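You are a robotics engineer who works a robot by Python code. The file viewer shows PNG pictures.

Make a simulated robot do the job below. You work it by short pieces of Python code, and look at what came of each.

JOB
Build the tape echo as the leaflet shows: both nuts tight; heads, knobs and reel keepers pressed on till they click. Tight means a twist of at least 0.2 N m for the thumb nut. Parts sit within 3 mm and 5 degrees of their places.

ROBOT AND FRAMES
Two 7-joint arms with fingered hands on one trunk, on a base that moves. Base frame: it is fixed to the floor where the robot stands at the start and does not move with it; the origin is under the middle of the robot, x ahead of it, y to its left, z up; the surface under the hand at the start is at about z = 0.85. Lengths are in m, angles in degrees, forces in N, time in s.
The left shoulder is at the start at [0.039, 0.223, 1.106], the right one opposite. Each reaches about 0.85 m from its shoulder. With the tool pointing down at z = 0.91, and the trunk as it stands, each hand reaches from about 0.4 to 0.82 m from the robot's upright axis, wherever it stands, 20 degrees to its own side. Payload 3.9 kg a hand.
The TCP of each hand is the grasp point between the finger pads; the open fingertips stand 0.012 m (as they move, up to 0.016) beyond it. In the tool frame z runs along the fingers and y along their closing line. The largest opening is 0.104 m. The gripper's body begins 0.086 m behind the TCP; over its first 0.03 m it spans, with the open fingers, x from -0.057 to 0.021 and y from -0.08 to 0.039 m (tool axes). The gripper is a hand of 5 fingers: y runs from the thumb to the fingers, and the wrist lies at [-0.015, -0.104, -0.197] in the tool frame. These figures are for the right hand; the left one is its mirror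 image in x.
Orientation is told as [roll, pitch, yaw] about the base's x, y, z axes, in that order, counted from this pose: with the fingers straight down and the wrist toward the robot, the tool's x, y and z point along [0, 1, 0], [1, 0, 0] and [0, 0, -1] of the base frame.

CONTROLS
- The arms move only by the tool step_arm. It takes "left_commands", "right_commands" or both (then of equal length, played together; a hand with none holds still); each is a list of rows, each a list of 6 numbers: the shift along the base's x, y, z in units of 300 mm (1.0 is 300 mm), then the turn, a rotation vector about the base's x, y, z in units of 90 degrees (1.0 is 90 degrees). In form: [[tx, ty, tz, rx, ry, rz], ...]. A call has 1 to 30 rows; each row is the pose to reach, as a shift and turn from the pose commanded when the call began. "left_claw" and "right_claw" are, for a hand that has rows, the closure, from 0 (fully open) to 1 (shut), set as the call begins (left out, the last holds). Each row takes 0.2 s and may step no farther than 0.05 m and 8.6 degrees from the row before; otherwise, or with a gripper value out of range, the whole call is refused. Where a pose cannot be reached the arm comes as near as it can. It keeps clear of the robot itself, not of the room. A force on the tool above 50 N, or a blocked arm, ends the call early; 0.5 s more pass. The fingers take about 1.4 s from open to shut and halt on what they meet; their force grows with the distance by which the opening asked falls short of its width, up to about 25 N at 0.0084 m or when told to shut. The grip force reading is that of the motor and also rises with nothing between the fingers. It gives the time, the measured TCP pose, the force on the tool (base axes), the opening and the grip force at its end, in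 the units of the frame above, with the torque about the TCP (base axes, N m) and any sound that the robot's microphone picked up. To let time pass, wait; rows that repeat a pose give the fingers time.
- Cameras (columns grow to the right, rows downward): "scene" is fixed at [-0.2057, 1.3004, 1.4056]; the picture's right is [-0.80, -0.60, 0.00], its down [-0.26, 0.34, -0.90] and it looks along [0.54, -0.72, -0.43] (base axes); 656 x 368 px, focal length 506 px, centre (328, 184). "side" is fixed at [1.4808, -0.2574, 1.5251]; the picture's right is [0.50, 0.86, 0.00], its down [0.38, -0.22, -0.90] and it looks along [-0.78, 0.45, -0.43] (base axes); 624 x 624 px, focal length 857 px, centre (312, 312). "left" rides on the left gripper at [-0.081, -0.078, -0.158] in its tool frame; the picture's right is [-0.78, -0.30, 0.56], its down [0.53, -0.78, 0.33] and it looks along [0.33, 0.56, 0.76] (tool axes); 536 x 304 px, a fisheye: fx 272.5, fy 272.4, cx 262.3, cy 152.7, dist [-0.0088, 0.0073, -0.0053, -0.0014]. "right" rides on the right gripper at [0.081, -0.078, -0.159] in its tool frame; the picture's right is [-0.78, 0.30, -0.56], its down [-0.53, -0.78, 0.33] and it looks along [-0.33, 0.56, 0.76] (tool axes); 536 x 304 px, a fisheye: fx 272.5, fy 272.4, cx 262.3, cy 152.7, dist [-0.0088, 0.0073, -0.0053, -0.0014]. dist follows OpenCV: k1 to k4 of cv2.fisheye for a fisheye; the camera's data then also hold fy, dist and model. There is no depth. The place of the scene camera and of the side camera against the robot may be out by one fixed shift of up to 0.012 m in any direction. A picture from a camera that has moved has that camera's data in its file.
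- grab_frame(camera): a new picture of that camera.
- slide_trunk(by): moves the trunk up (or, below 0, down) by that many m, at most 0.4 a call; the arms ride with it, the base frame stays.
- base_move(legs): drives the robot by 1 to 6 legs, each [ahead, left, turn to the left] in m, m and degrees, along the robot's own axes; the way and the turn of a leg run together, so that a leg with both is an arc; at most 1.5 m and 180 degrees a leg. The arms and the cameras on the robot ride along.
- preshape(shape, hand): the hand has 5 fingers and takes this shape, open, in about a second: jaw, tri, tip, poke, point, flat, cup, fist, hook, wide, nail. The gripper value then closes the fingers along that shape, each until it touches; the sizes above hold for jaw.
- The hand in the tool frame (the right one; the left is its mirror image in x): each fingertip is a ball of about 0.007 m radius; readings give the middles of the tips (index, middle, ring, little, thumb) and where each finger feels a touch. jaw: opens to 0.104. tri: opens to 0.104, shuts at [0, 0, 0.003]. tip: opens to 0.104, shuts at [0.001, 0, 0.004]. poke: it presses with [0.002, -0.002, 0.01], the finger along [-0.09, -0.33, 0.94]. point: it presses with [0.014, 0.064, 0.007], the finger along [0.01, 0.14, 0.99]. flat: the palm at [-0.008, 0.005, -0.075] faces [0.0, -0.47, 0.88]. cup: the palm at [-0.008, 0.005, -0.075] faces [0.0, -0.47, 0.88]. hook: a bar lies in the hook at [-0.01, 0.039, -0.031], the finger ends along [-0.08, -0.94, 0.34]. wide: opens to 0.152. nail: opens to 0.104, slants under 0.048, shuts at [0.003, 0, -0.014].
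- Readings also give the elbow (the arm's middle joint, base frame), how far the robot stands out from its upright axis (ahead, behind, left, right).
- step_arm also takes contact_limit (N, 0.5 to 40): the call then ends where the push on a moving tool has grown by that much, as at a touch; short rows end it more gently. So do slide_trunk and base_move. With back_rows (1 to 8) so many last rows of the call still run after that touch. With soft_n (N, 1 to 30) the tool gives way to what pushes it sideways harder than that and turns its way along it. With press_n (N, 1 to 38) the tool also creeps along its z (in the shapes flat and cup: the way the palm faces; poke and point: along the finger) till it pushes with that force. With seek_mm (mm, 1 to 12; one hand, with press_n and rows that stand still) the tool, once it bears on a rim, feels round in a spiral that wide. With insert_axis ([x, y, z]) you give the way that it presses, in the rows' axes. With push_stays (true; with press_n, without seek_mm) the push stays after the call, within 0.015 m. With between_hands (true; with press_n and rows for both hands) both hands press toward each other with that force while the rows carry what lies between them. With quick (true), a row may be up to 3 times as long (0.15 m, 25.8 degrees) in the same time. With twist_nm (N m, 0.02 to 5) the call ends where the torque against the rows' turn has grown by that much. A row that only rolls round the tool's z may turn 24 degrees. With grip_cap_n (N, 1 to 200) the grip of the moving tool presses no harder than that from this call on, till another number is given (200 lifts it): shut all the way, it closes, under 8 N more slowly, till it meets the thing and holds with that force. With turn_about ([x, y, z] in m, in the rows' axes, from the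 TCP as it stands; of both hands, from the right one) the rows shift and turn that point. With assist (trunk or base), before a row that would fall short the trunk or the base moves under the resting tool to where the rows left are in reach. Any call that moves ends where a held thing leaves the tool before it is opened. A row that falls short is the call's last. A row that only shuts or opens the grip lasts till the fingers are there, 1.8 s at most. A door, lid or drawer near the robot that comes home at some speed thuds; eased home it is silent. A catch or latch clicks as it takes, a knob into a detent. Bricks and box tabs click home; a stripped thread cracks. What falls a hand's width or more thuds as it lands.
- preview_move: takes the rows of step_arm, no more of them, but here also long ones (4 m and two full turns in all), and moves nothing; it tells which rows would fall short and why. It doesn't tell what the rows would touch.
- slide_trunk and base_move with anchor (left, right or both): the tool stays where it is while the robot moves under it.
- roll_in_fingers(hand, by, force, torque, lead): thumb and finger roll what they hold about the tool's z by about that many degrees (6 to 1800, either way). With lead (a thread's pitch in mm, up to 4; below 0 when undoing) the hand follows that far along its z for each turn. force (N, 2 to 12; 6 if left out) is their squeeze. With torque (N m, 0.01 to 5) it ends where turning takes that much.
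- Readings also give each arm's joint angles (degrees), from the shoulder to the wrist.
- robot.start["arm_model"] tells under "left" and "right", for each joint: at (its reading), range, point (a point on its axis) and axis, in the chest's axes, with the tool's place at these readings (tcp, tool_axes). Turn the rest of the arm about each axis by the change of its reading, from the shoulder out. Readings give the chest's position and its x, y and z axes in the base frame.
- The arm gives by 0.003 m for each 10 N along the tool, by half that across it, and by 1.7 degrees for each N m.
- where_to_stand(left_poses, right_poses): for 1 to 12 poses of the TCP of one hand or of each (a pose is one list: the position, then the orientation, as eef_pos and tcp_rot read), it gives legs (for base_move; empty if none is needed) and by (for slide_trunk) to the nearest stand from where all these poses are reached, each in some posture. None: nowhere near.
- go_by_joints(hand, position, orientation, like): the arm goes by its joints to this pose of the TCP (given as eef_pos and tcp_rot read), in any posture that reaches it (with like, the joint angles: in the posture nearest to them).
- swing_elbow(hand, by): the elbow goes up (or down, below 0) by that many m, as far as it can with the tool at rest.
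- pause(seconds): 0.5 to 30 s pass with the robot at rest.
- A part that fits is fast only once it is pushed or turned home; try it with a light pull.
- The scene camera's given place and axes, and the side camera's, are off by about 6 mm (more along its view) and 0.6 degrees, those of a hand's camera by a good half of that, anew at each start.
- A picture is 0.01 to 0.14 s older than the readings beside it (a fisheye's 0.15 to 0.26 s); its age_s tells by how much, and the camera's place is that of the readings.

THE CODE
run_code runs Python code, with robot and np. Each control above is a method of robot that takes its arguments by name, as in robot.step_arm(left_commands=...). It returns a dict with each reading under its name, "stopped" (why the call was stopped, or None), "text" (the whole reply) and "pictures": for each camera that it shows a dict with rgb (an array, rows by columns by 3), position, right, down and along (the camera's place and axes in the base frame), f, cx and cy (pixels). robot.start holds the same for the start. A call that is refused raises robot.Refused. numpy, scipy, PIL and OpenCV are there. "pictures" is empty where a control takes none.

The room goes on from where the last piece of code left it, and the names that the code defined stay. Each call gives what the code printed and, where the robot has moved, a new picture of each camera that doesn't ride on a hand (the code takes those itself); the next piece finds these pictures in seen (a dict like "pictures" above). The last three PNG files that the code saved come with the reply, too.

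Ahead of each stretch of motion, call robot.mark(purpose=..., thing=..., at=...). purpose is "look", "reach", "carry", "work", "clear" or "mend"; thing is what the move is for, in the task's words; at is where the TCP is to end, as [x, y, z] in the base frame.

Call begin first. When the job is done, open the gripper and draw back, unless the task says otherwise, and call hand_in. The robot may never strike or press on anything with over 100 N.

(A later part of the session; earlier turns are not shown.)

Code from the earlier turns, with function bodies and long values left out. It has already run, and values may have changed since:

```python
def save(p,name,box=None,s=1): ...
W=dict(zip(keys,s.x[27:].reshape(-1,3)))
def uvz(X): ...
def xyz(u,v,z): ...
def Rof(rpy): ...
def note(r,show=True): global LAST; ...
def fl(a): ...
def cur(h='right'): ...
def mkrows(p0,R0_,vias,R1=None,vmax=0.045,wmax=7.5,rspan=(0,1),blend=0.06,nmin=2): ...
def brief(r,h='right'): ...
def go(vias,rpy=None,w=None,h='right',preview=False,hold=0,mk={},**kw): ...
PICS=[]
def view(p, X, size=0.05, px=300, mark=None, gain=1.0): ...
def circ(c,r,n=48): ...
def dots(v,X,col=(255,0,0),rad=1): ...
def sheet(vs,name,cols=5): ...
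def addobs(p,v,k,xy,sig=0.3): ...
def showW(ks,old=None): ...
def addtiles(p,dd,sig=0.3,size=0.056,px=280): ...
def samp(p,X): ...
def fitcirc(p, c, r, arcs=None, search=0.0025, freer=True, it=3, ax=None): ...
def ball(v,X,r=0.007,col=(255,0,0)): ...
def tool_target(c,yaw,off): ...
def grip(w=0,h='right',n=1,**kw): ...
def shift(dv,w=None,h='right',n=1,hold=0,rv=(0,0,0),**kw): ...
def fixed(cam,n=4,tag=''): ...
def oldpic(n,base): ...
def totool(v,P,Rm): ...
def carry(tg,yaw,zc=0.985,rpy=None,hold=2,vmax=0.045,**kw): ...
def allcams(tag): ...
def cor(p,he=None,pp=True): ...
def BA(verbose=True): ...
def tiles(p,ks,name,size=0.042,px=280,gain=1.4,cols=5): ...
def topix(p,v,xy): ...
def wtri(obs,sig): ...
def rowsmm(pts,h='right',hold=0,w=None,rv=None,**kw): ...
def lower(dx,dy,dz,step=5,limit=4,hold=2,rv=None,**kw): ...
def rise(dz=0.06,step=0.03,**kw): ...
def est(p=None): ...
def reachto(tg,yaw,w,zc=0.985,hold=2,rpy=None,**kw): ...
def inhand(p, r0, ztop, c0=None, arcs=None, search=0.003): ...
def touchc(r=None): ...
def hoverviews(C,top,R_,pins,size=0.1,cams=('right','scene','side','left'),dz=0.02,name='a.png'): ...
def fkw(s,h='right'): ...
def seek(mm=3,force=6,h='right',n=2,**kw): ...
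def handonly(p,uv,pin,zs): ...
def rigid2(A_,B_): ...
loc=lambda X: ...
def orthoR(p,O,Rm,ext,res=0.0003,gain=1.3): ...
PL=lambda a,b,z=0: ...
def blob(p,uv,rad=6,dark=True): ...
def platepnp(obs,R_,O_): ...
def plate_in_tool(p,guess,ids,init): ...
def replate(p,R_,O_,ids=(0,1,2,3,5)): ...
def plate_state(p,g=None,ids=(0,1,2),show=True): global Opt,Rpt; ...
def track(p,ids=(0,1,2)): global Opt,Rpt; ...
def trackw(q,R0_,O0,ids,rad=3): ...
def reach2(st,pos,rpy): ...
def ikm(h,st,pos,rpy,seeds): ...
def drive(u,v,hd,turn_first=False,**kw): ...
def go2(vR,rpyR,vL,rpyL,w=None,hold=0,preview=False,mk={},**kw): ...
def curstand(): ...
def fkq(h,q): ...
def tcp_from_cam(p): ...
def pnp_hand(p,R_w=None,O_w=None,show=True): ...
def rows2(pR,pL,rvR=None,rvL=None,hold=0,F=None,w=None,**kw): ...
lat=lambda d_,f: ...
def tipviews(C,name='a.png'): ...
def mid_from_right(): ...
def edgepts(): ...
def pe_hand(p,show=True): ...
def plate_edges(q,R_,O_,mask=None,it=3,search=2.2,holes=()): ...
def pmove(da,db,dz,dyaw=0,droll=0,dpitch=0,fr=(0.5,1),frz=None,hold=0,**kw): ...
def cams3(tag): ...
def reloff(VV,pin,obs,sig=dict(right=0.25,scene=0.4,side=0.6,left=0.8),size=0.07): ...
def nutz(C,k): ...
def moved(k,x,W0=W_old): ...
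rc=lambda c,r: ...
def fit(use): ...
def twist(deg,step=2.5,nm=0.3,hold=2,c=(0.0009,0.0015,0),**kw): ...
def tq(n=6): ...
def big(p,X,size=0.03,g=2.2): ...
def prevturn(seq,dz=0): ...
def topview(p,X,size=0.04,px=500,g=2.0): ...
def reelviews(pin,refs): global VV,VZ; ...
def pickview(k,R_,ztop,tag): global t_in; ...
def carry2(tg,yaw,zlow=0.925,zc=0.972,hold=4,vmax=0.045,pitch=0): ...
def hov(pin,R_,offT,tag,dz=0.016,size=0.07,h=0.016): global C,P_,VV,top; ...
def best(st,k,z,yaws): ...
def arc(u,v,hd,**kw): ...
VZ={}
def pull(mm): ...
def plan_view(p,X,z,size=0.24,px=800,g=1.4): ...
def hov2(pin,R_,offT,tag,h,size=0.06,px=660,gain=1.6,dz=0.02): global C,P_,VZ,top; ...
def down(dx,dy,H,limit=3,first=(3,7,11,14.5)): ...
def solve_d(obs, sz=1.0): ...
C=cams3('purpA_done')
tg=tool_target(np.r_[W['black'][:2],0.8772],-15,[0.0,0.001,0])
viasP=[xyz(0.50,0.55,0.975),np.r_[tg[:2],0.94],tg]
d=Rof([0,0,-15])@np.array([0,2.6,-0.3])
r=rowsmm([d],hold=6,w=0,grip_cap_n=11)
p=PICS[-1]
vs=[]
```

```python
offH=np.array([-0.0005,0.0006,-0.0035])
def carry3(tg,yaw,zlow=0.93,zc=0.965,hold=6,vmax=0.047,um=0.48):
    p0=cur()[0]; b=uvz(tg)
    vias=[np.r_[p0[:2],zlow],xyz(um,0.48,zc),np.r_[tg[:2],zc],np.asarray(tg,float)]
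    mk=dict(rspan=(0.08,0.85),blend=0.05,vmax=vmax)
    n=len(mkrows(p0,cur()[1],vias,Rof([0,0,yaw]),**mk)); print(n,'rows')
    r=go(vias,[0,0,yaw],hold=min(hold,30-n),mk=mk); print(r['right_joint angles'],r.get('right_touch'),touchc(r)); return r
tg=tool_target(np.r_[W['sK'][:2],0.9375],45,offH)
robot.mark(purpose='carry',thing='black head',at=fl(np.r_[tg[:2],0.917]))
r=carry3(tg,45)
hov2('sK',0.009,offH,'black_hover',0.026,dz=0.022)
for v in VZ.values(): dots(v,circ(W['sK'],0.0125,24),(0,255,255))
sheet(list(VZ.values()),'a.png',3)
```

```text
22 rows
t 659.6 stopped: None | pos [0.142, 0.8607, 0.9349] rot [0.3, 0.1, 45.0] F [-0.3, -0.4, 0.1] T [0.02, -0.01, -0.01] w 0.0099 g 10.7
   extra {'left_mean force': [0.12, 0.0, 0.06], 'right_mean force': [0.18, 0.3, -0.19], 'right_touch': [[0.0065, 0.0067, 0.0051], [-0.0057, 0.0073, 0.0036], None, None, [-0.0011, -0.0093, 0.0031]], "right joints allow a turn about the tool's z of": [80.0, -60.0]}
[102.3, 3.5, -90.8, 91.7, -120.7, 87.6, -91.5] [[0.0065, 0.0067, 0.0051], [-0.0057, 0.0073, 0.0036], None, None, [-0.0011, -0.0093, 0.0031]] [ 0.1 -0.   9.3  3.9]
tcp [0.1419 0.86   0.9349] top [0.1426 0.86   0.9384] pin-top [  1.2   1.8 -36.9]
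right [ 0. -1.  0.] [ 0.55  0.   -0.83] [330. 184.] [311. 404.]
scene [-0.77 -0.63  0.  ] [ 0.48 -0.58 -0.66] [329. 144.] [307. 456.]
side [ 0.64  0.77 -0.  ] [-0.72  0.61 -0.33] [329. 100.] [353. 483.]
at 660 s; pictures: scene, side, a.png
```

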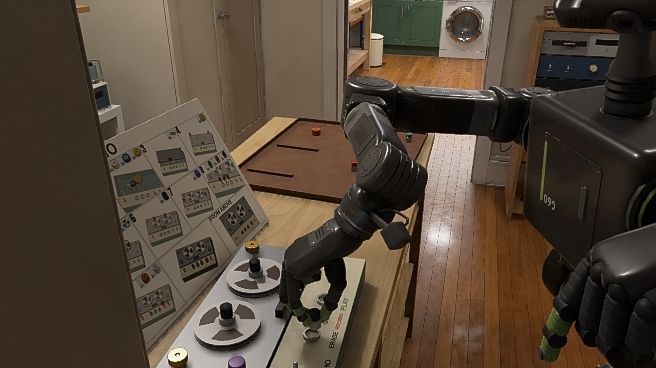

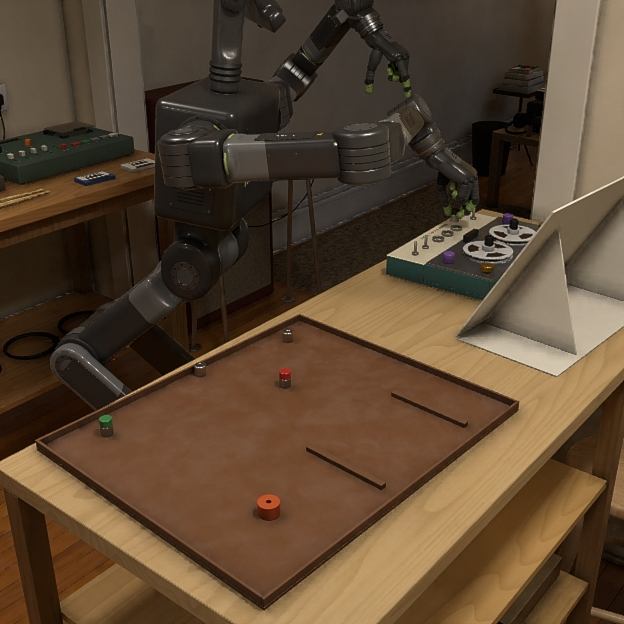

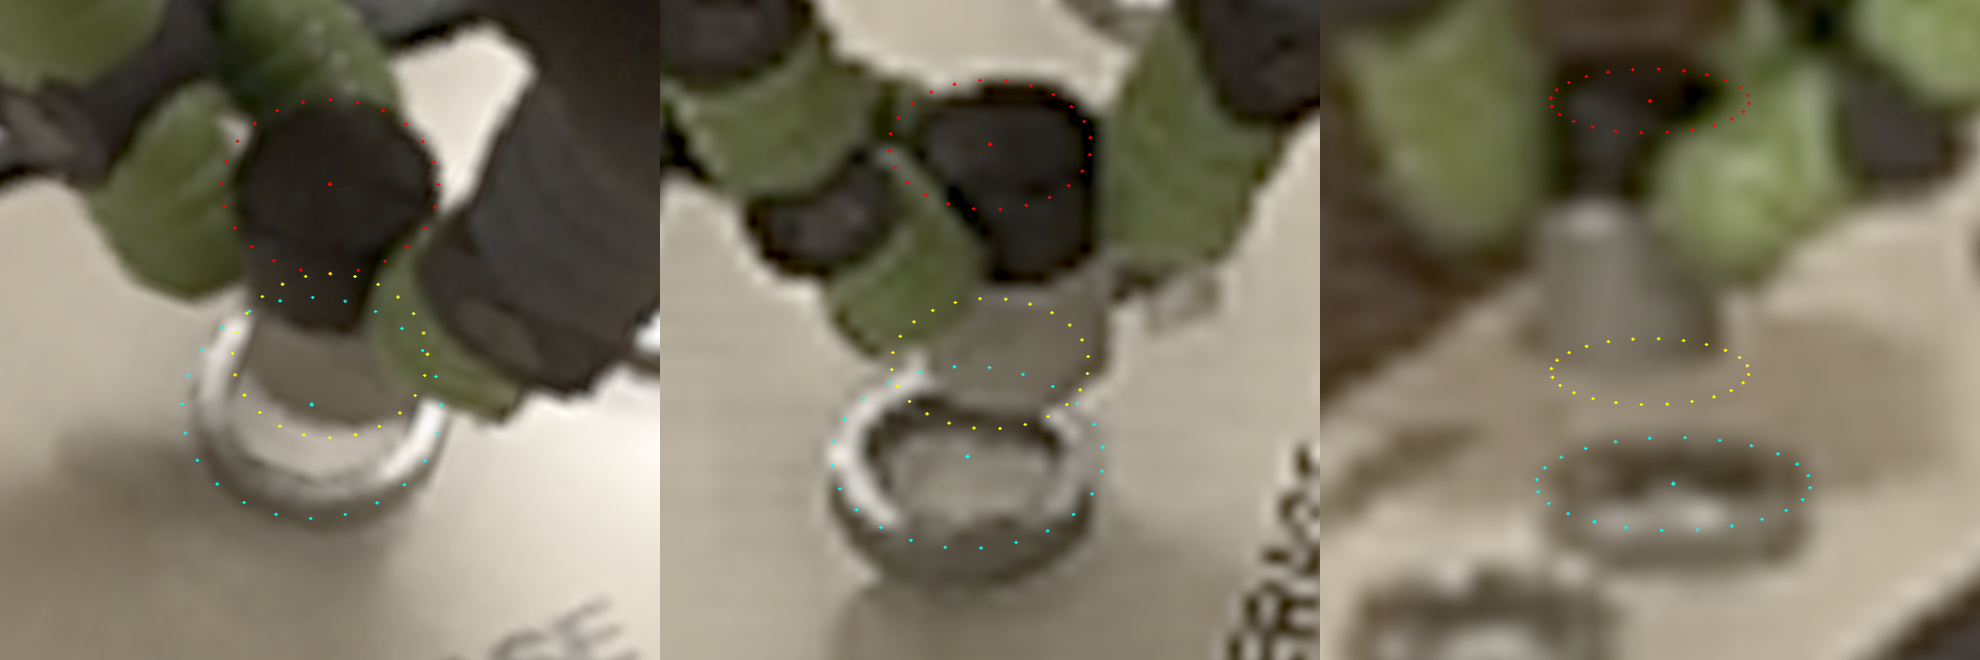

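```python
off=reloff(VZ,W['sK'],{'right':((337,346),(321,394)),'scene':((350,347),(305,457)),'side':((307,342),(355,483))},size=0.055)
off2=reloff(VZ,W['sK'],{'right':((336,186),(321,394)),'scene':((346,145),(305,457)),'side':((318,85),(355,483))},size=0.055)
```

```text
part top [0.1403 0.86   0.9154] res px [[2.55, 1.06], [-2.67, 2.68], [7.95, -8.35]] sd [0.32 0.22 0.41] offset [  3.53   1.8  -13.89]
part top [0.1405 0.8602 0.9395] res px [[0.66, 0.2], [-1.5, 1.15], [0.17, -2.93]] sd [0.32 0.21 0.38] offset [  3.35   1.56 -38.05]
at 660 s; pictures: none, as the robot has not moved
```

```python
r=rowsmm([[1.5,0.7,-3.5],[2.9,1.4,-7],[2.9,1.4,-10]],hold=3)
hov2('sK',0.009,offH,'black_hover2',0.026,dz=0.018)
for v in VZ.values(): dots(v,circ(W['sK'],0.0125,24),(0,255,255))
sheet(list(VZ.values()),'a.png',3)
```

```text
t 660.9 stopped: None | pos [0.1463, 0.8617, 0.9245] rot [0.2, 0.2, 45.1] F [-0.9, 0.3, 1.4] T [0.01, -0.03, 0.0] w 0.0086 g 11.2
   extra {'left_mean force': [0.28, -0.07, 0.04], 'right_mean force': [0.0, -0.36, -0.42], 'right_touch': [[0.006, 0.0061, 0.0044], [-0.0048, 0.0069, 0.0047], None, None, [-0.0005, -0.0089, 0.0027]], "right joints allow a turn about the tool's z of": [80.0, -60.0]}
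   moved [  4.3   1.  -10.4]
tcp [0.1453 0.8613 0.9237] top [0.1461 0.8614 0.9272] pin-top [ -2.2   0.4 -25.7]
right [-0. -1.  0.] [ 0.56 -0.   -0.83] [330. 209.] [325. 396.]
scene [-0.77 -0.64  0.  ] [ 0.48 -0.58 -0.66] [330. 179.] [345. 405.]
side [ 0.64  0.76 -0.  ] [-0.72  0.61 -0.34] [330. 142.] [317. 402.]
at 661 s; pictures: scene, side, a.png
```

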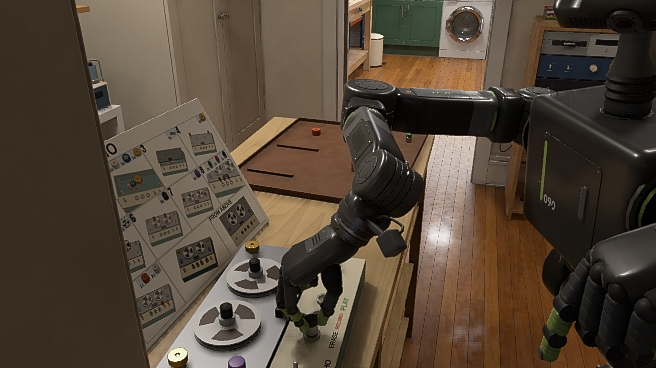

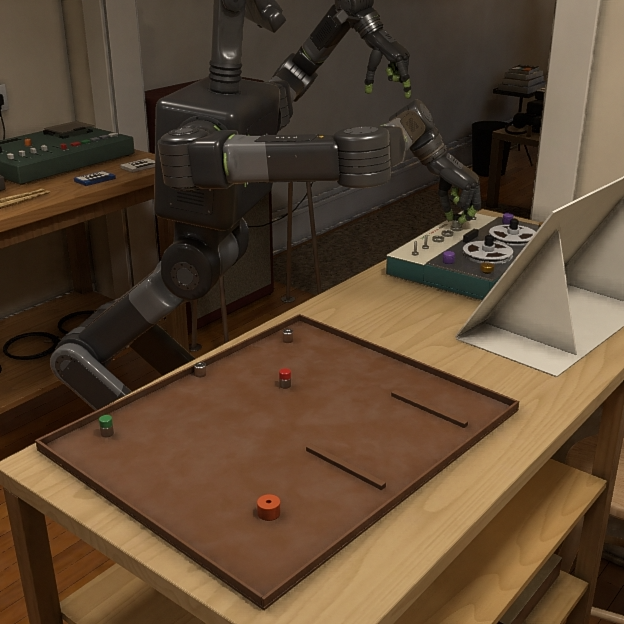

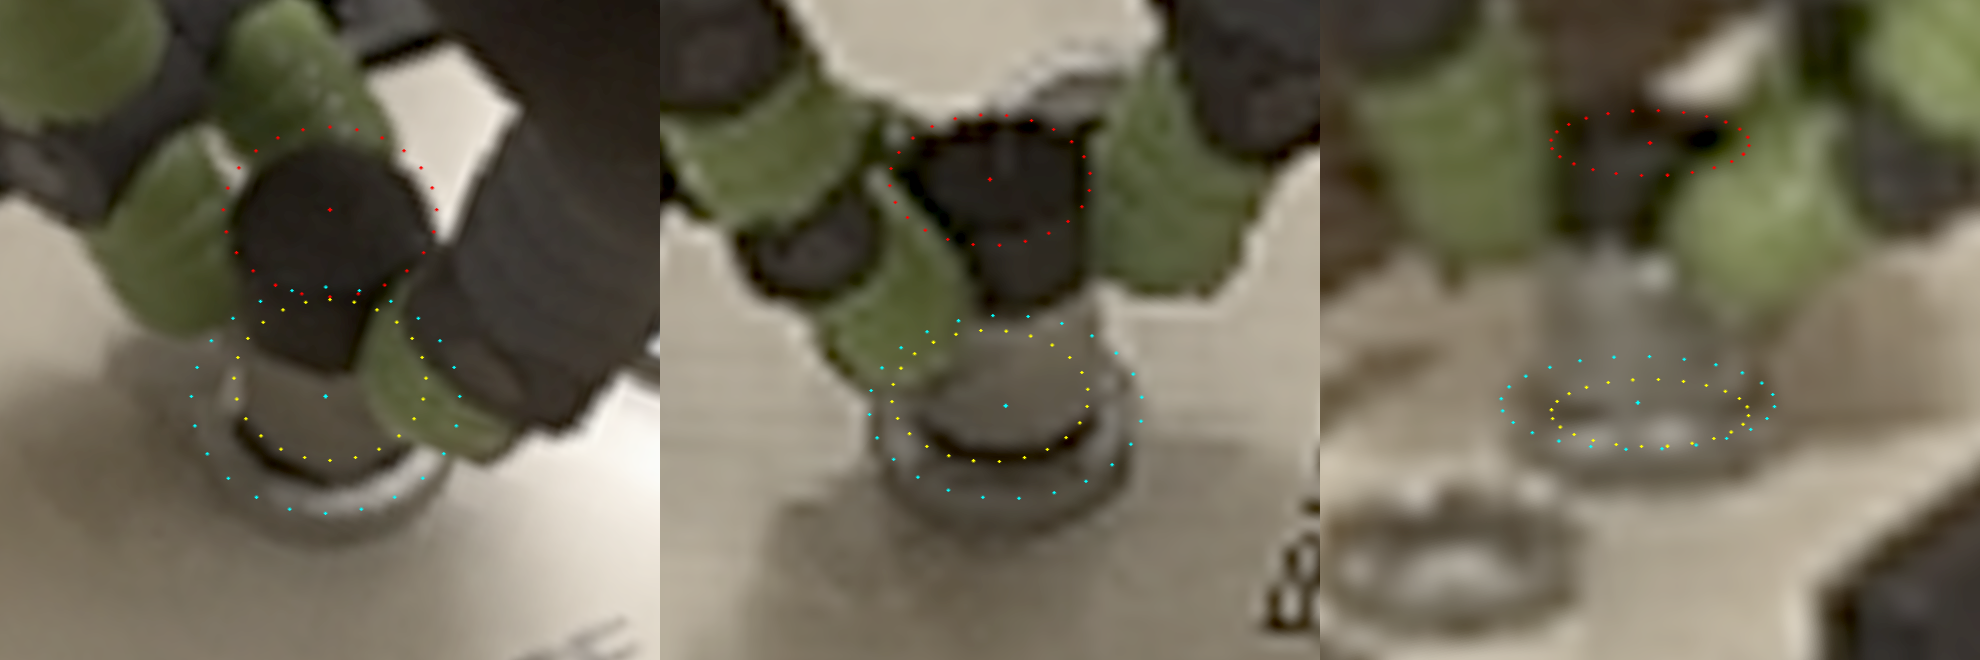

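```python
r=rowsmm([[-0.5,0.3,-1.5],[-0.5,0.3,-3.5],[-0.5,0.3,-5.5],[-0.5,0.3,-7.5],[-0.5,0.3,-9]],hold=2,contact_limit=3); print(r.get('right_touch'))
hov2('sK',0.009,offH,'black_low',0.026,dz=0.012)
```

```text
t 662.5 stopped: stopped in row 6 (right hand): the force on the tool changed by as much as was asked; the commanded pose now lies on the row's line, as far along as the tool got | pos [0.1467, 0.8632, 0.9194] rot [0.2, 0.2, 45.1] F [-0.2, -1.0, 0.1] T [-0.01, 0.01, 0.01] w 0.0087 g 10.9
   extra {'right_touch': [[0.0054, 0.0071, 0.0039], [-0.0048, 0.0053, 0.0043], None, None, [0.0001, -0.0092, 0.0037]], "right joints allow a turn about the tool's z of": [80.0, -60.0], 'heard': 'snap', 'stopped in row 6 (right hand)': "the force on the tool changed by as much as was asked; the commanded pose now lies on the row's line, as far along as the tool got"}
   moved [ 0.4  1.5 -5.1]
[[0.0054, 0.0071, 0.0039], [-0.0048, 0.0053, 0.0043], None, None, [0.0001, -0.0092, 0.0037]]
tcp [0.1456 0.8624 0.9184] top [0.1464 0.8625 0.9219] pin-top [ -2.5  -0.7 -20.4]
right [ 0.01 -1.    0.  ] [ 0.58  0.   -0.82] [330. 249.] [336. 403.]
scene [-0.77 -0.64  0.  ] [ 0.48 -0.58 -0.66] [330. 230.] [355. 406.]
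side [ 0.64  0.76 -0.  ] [-0.72  0.61 -0.34] [329. 205.] [306. 411.]
at 663 s; pictures: scene, side, a.png
```

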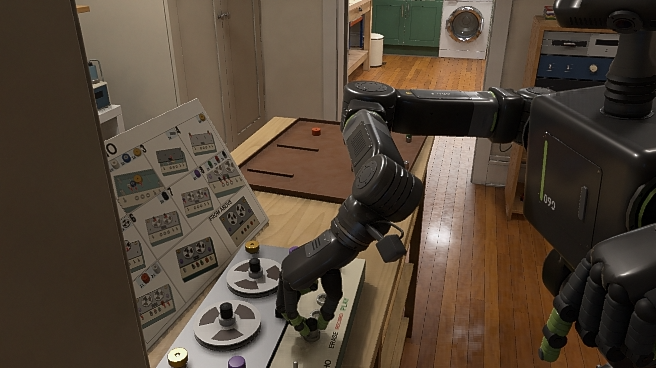

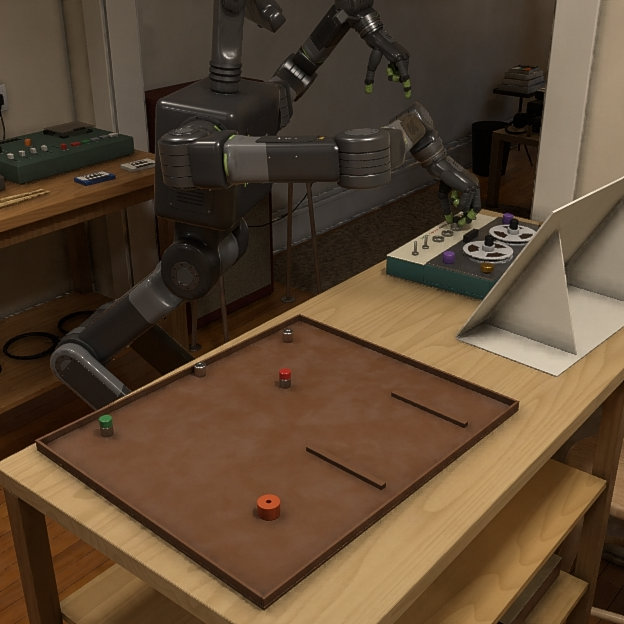

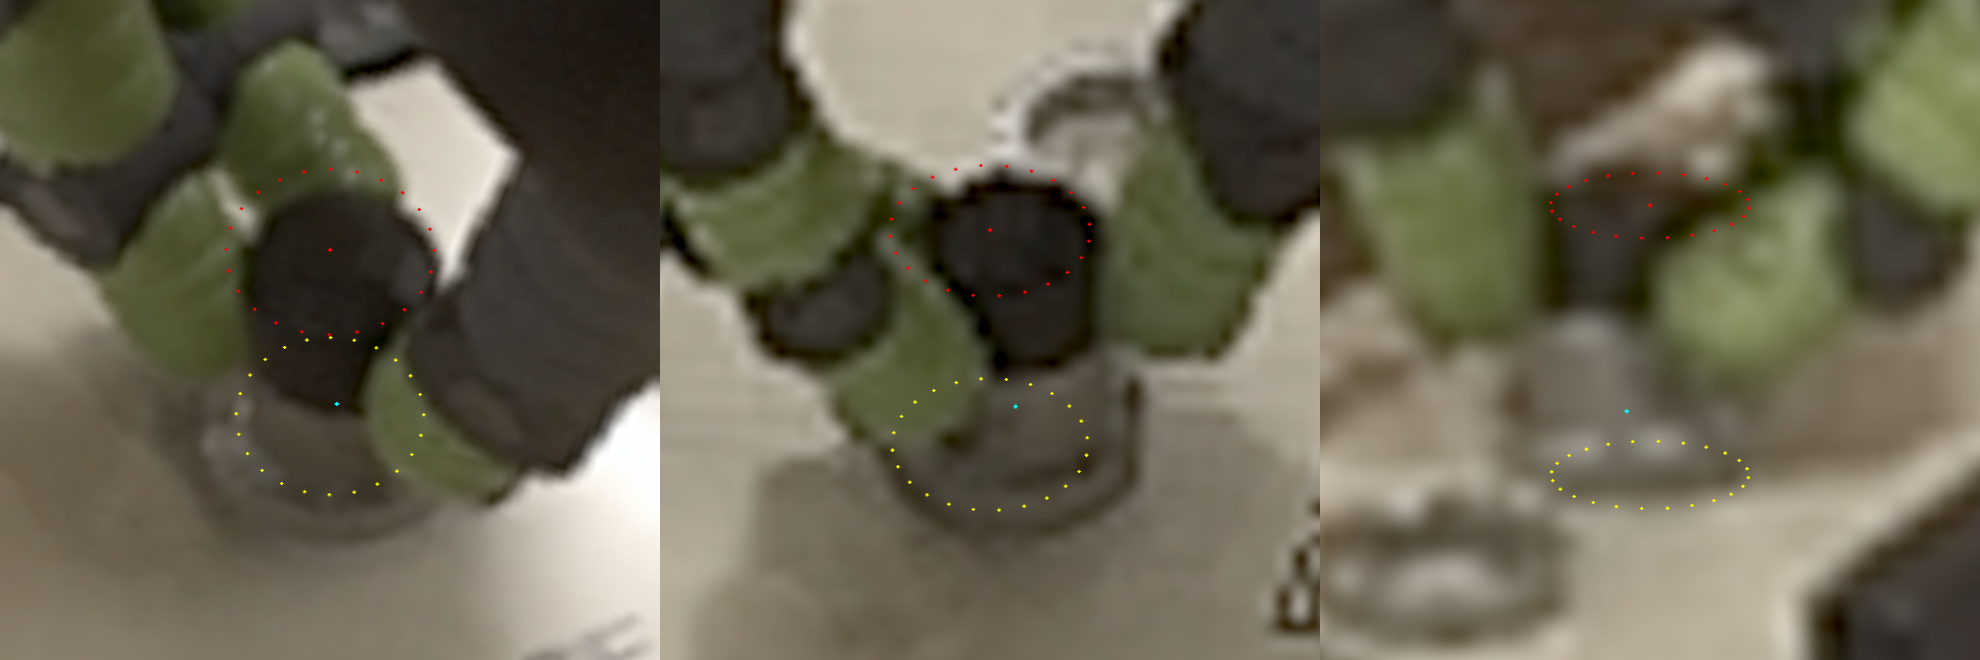

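```python
robot.mark(purpose='work',thing='black head',at=fl(cur()[0]))
r=rowsmm([[0,0,1.3],[0,0,2.6]],hold=2); print(r.get('right_touch'))
```

```text
t 663.4 stopped: None | pos [0.1461, 0.8614, 0.9192] rot [0.2, 0.3, 45.1] F [-0.9, -1.8, -6.9] T [-0.03, 0.0, 0.01] w 0.0083 g 11.0
   extra {'left_mean force': [-0.03, -0.03, 0.42], 'right_mean force': [-1.29, -1.02, -5.69], 'right_touch': [[0.006, 0.0061, 0.0038], [-0.0055, 0.0069, 0.0038], None, None, [0.0006, -0.0098, 0.0029]], "right joints allow a turn about the tool's z of": [70.0, -60.0]}
   moved [-0.6 -1.8 -0.2]
[[0.006, 0.0061, 0.0038], [-0.0055, 0.0069, 0.0038], None, None, [0.0006, -0.0098, 0.0029]]
at 663 s; pictures: scene, side
```

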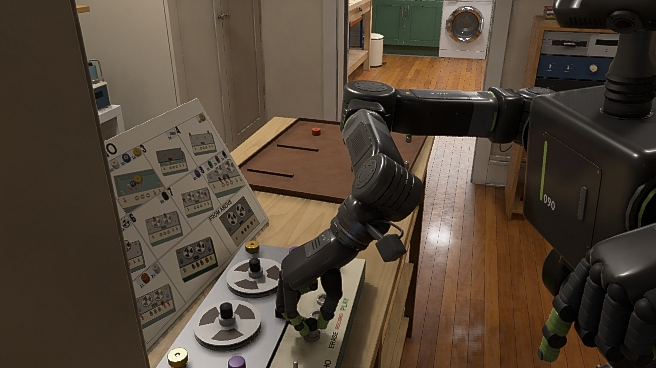

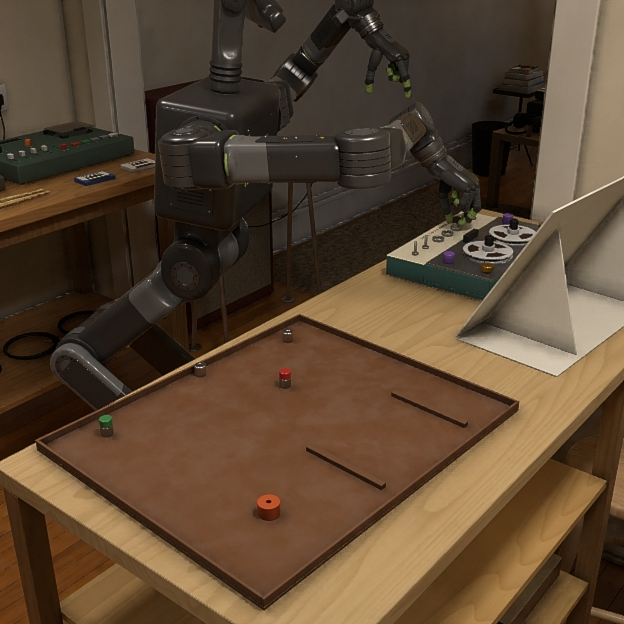

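```python
def letgo(thing,up=48,w=0.034):
    p=cur()[0]; robot.mark(purpose='clear',thing=thing,at=fl(p+[0,0,up/1000]))
    return rowsmm([[0,0,-2.3],[0,0,-2.3],[0,0,0],[0,0,9],[0,0,28],[0,0,up]],w=w)
def fetch(k,thing,z,yaw,w,offy=0.0005,um=0.48,zc=0.965):
    tg=tool_target(np.r_[W[k][:2],z],yaw,[0.0,offy,0])
    print(reach2(curstand(),tg,[0,0,yaw]))
    robot.mark(purpose='reach',thing=thing,at=fl(tg))
    vias=[xyz(um,0.48,zc),np.r_[tg[:2],0.935],tg]
    mk=dict(rspan=(0.03,0.85),blend=0.05)
    n=len(mkrows(cur()[0],cur()[1],vias,Rof([0,0,yaw]),**mk))
    t=go(vias,[0,0,yaw],preview=True,mk=mk)
    if 'every row is in reach' not in t: return None
    r=go(vias,[0,0,yaw],w=w,hold=min(5,30-n),mk=mk); print(r['right_joint angles'],r.get('right_touch')); return r
r=letgo('black head')
C=cams3('black_done')
vs=[view(cor(C[c]),np.r_[W['sK'][:2],0.91],0.07,500,gain=1.4) for c in ('right','scene','side')]
for v in vs: dots(v,circ(np.r_[W['sK'][:2],0.9215],0.009,24)); dots(v,circ(W['sK'],0.0125,24),(0,255,255))
sheet(vs,'b.png',3)
r=fetch('red','red head',0.8772,-20,0.034)
if r: t=pickview('red',0.0085,0.880,'red_around')
```

```text
t 665.1 stopped: None | pos [0.1455, 0.8621, 0.9694] rot [0.2, 0.2, 45.1] F [0.2, -0.3, 0.9] T [0.0, 0.0, 0.02] w 0.0325 g 0.1
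   extra {"right joints allow a turn about the tool's z of": [70.0, -60.0]}
   moved [-0.6  0.7 50.2]
([72.0, 105.0, -78.0, 124.0, -129.0, 77.0, -88.0], np.float64(0.0), 20)
20 rows; every row is in reach
right fingertips at the last pose, as now bent (base frame): [[0.498, 0.272, 0.873], [0.492, 0.255, 0.873], [0.458, 0.25, 0.934], [0.452, 0.24, 0.94], [0.449, 0.28, 0.874]]
t 671.0 stopped: None | pos [0.4699, 0.271, 0.8782] rot [0.3, -0.1, -20.1] F [-0.2, -0.1, -0.3] T [0.03, -0.01, 0.01] w 0.0327 g 0.0
   extra {'left_mean force': [0.08, -0.15, -0.02], 'right_mean force': [0.14, -0.09, 0.08], "right joints allow a turn about the tool's z of": [290.0, -50.0]}
[101.5, 104.7, -98.9, 123.5, -130.2, 83.8, -93.9] None
top centre [0.4731 0.272  0.88  ] r 8.54 e 0.04 in tool [ 0.6  1.9 -2.5]
est [0.4705 0.2716 0.8779]
at 671 s; pictures: scene, side, b.png, a.png
```

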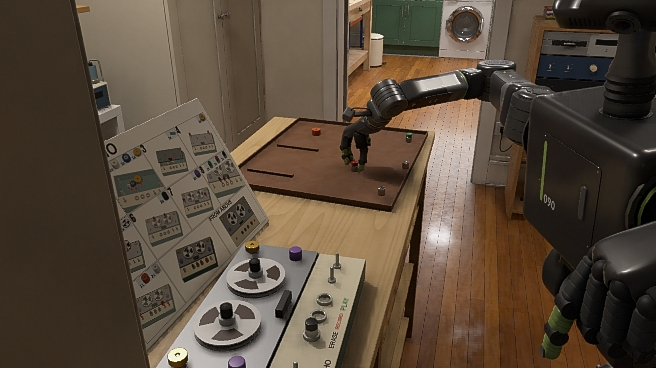

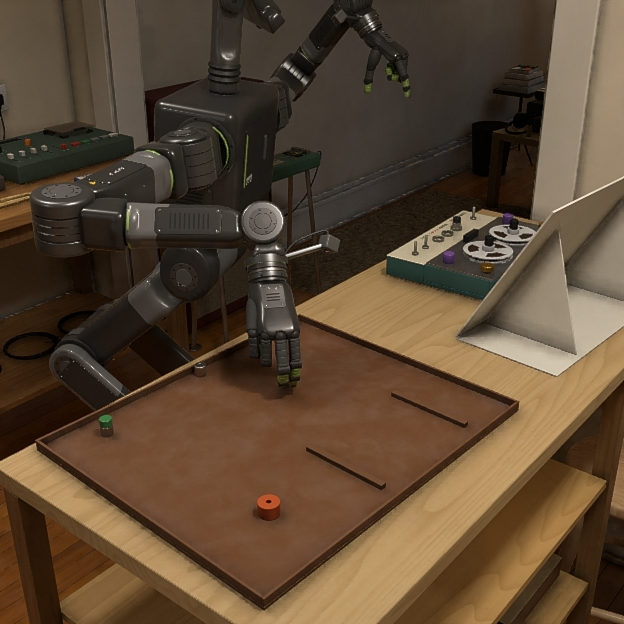

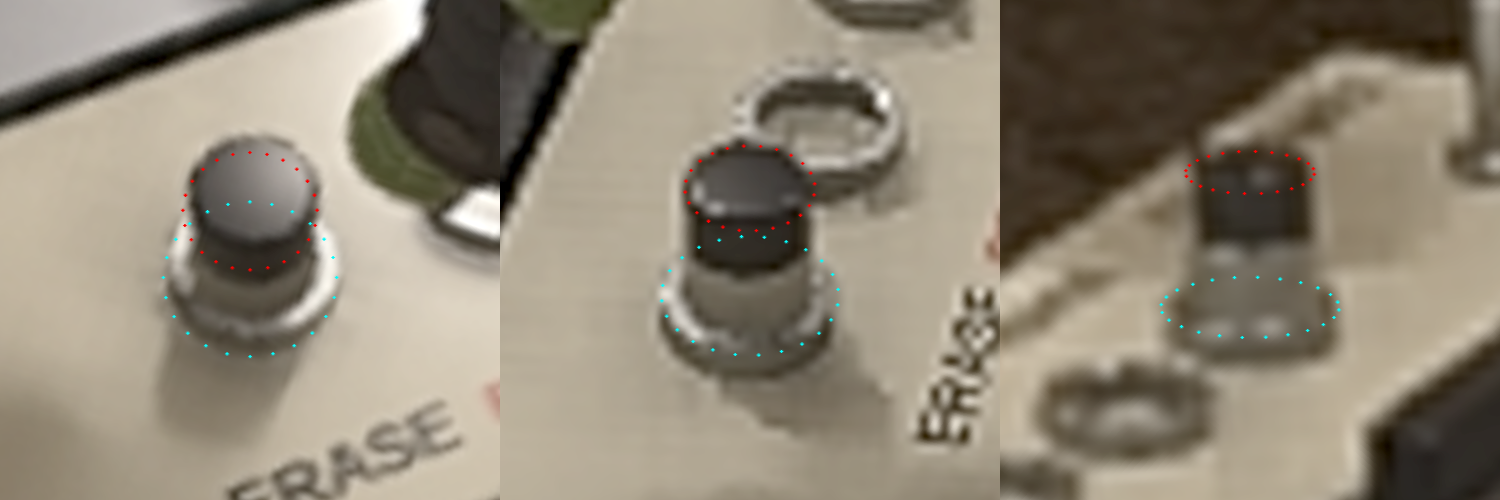

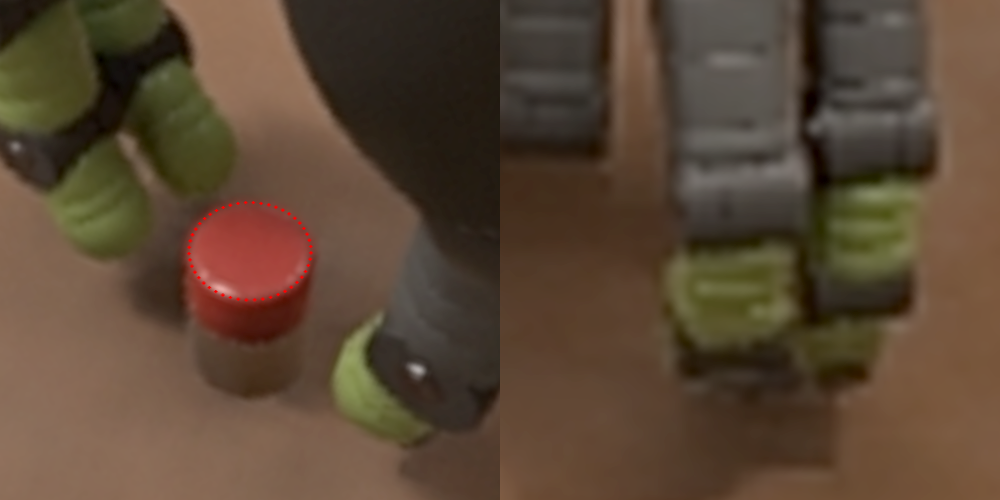

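```python
d=Rof([0,0,-20])@np.array([0.8,1.2,0.8])
r=rowsmm([d],hold=6,w=0,grip_cap_n=11); print(r['right_fingertips'],r.get('right_touch'),touchc(r))
t=pickview('red',0.0085,0.880,'red_grip')
```

```text
t 672.9 stopped: None | pos [0.4737, 0.2723, 0.8761] rot [0.3, -0.1, -20.1] F [0.1, -0.6, -0.2] T [0.01, -0.03, 0.0] w 0.0101 g 7.5
   extra {'left_mean force': [-0.16, -0.15, -0.05], 'right_mean force': [0.28, 0.0, 0.26], 'right_touch': [[0.0045, 0.0072, 0.0048], [-0.0077, 0.0097, 0.0039], None, None, [-0.0003, -0.0069, 0.0026]], "right joints allow a turn about the tool's z of": [290.0, -50.0]}
   moved [ 3.8  1.3 -2.1]
[[0.0096, 0.0116, 0.0044], [-0.0091, 0.0137, 0.0035], [-0.0251, -0.0072, -0.0618], [-0.0357, -0.0065, -0.0679], [-0.0004, -0.0116, 0.0028]] [[0.0045, 0.0072, 0.0048], [-0.0077, 0.0097, 0.0039], None, None, [-0.0003, -0.0069, 0.0026]] [-2.9  1.9  9.2  3.8]
top centre [0.4741 0.2684 0.88  ] r 8.50 e 0.07 in tool [-3.4  3.4 -4. ]
est [0.4729 0.2725 0.8761]
at 673 s; pictures: scene, side, a.png
```

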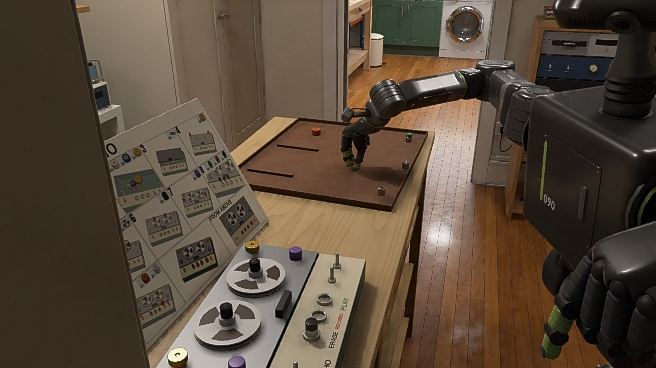

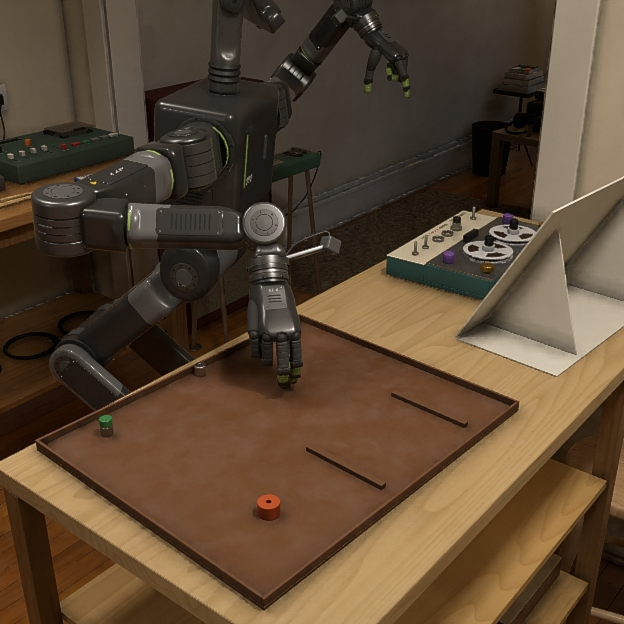

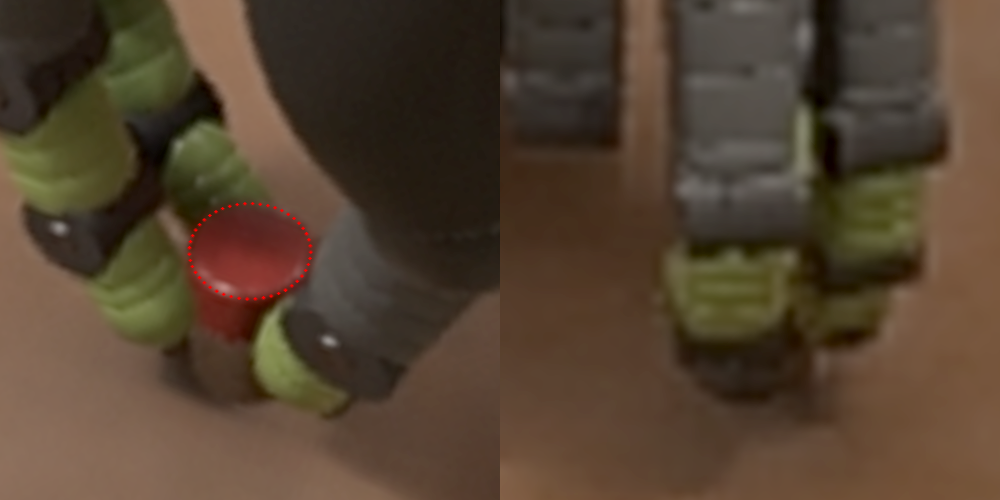

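```python
offH=np.array([-0.0028,0.0025,-0.004])
tg=tool_target(np.r_[W['sR'][:2]+[0.0015,0.0008],0.935],42,offH)
robot.mark(purpose='carry',thing='red head',at=fl(np.r_[tg[:2],0.918]))
r=carry3(tg,42)
hov2('sR',0.009,offH,'red_hover',0.026,dz=0.022)
for v in VZ.values(): dots(v,circ(W['sR'],0.0125,24),(0,255,255))
sheet(list(VZ.values()),'a.png',3)
```

```text
19 rows
t 678.9 stopped: None | pos [0.1589, 0.8253, 0.9317] rot [-0.3, 0.0, 42.0] F [0.4, 0.6, 0.0] T [0.01, 0.03, 0.03] w 0.0098 g 8.0
   extra {'left_mean force': [-0.04, -0.14, 0.06], 'right_mean force': [0.1, -0.16, -0.34], 'right_touch': [[0.0046, 0.008, 0.0036], [-0.005, 0.0098, 0.0048], None, None, [-0.0018, -0.0068, 0.0026]], "right joints allow a turn about the tool's z of": [100.0, -60.0]}
[104.1, 8.6, -93.2, 99.3, -119.5, 89.0, -86.2] [[0.0046, 0.008, 0.0036], [-0.005, 0.0098, 0.0048], None, None, [-0.0018, -0.0068, 0.0026]] [-1.5  1.9  8.7  3.7]
tcp [0.1584 0.8252 0.9308] top [0.1621 0.8248 0.9349] pin-top [ -2.    0.7 -33.3]
right [-0.06 -1.    0.  ] [ 0.57 -0.04 -0.82] [330. 179.] [323. 416.]
scene [-0.78 -0.62  0.  ] [ 0.48 -0.6  -0.64] [330. 139.] [342. 438.]
side [ 0.64  0.77 -0.  ] [-0.73  0.6  -0.34] [329. 101.] [321. 439.]
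at 679 s; pictures: scene, side, a.png
```

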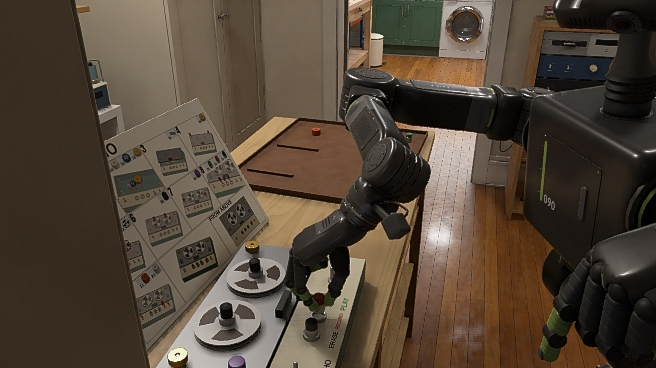

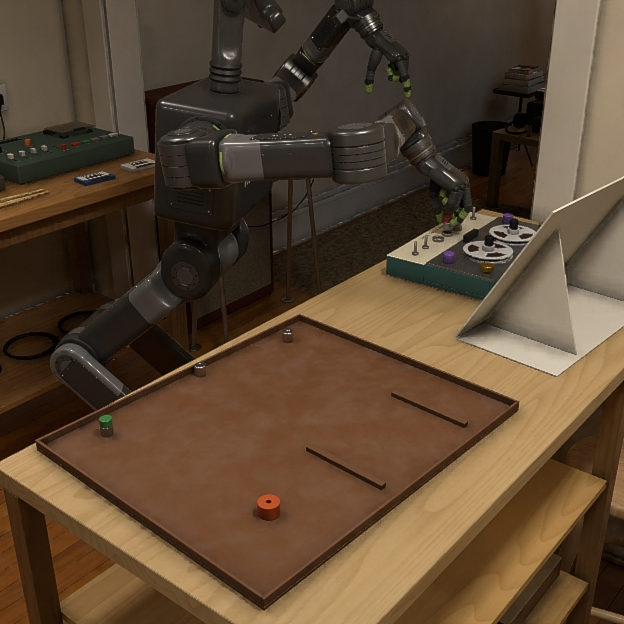

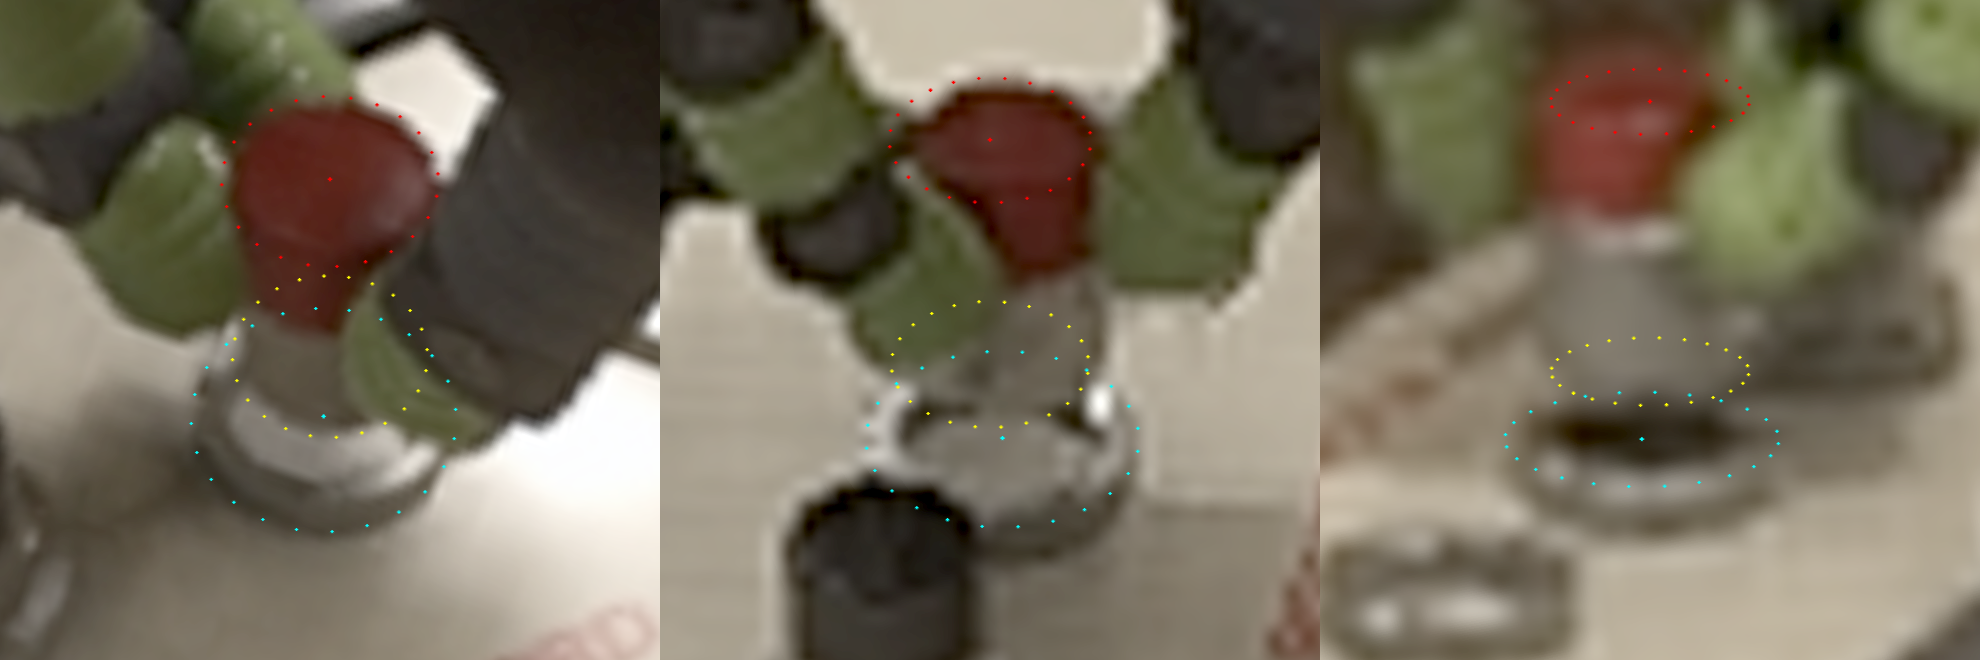

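```python
off=reloff(VZ,W['sR'],{'right':((338,348),(323,395)),'scene':((346,349),(344,438)),'side':((312,362),(322,440))},size=0.055)
off2=reloff(VZ,W['sR'],{'right':((333,183),(323,395)),'scene':((340,143),(344,438)),'side':((311,82),(322,440))},size=0.055)
```

```text
part top [0.1603 0.8241 0.9098] res px [[0.33, -4.61], [6.19, 10.48], [-0.8, -3.62]] sd [0.33 0.23 0.4 ] offset [-0.2   1.44 -8.31]
part top [0.1597 0.8248 0.9352] res px [[-2.37, -4.38], [12.75, 4.39], [2.24, 9.76]] sd [0.33 0.21 0.38] offset [  0.42   0.68 -33.66]
at 679 s; pictures: none, as the robot has not moved
```

```python
dx,dy=-0.5,0.9
r=rowsmm([[dx,dy,-z] for z in (2,4.5,7,9,11,13,15)],hold=2,contact_limit=3); print(r.get('right_touch'))
hov2('sR',0.009,offH,'red_low',0.026,dz=0.012)
```

```text
t 680.8 stopped: stopped in row 7 (right hand): the force on the tool changed by as much as was asked; the commanded pose now lies on the row's line, as far along as the tool got | pos [0.1587, 0.8279, 0.9215] rot [-0.3, 0.1, 42.0] F [1.1, -0.2, -0.7] T [0.03, -0.02, 0.01] w 0.0098 g 8.1
   extra {'right_touch': [[0.0041, 0.0066, 0.0036], [-0.0051, 0.0102, 0.0039], None, None, [-0.0009, -0.007, 0.0036]], "right joints allow a turn about the tool's z of": [100.0, -60.0], 'stopped in row 7 (right hand)': "the force on the tool changed by as much as was asked; the commanded pose now lies on the row's line, as far along as the tool got"}
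   moved [ -0.2   2.6 -10.2]
[[0.0041, 0.0066, 0.0036], [-0.0051, 0.0102, 0.0039], None, None, [-0.0009, -0.007, 0.0036]]
tcp [0.1583 0.8274 0.9211] top [0.162  0.827  0.9251] pin-top [ -1.9  -1.5 -23.5]
right [-0.06 -1.    0.  ] [ 0.59 -0.03 -0.81] [330. 247.] [346. 418.]
scene [-0.78 -0.62  0.  ] [ 0.48 -0.6  -0.64] [330. 227.] [356. 427.]
side [ 0.64  0.77 -0.  ] [-0.72  0.6  -0.34] [329. 205.] [303. 447.]
at 681 s; pictures: scene, side, a.png
```

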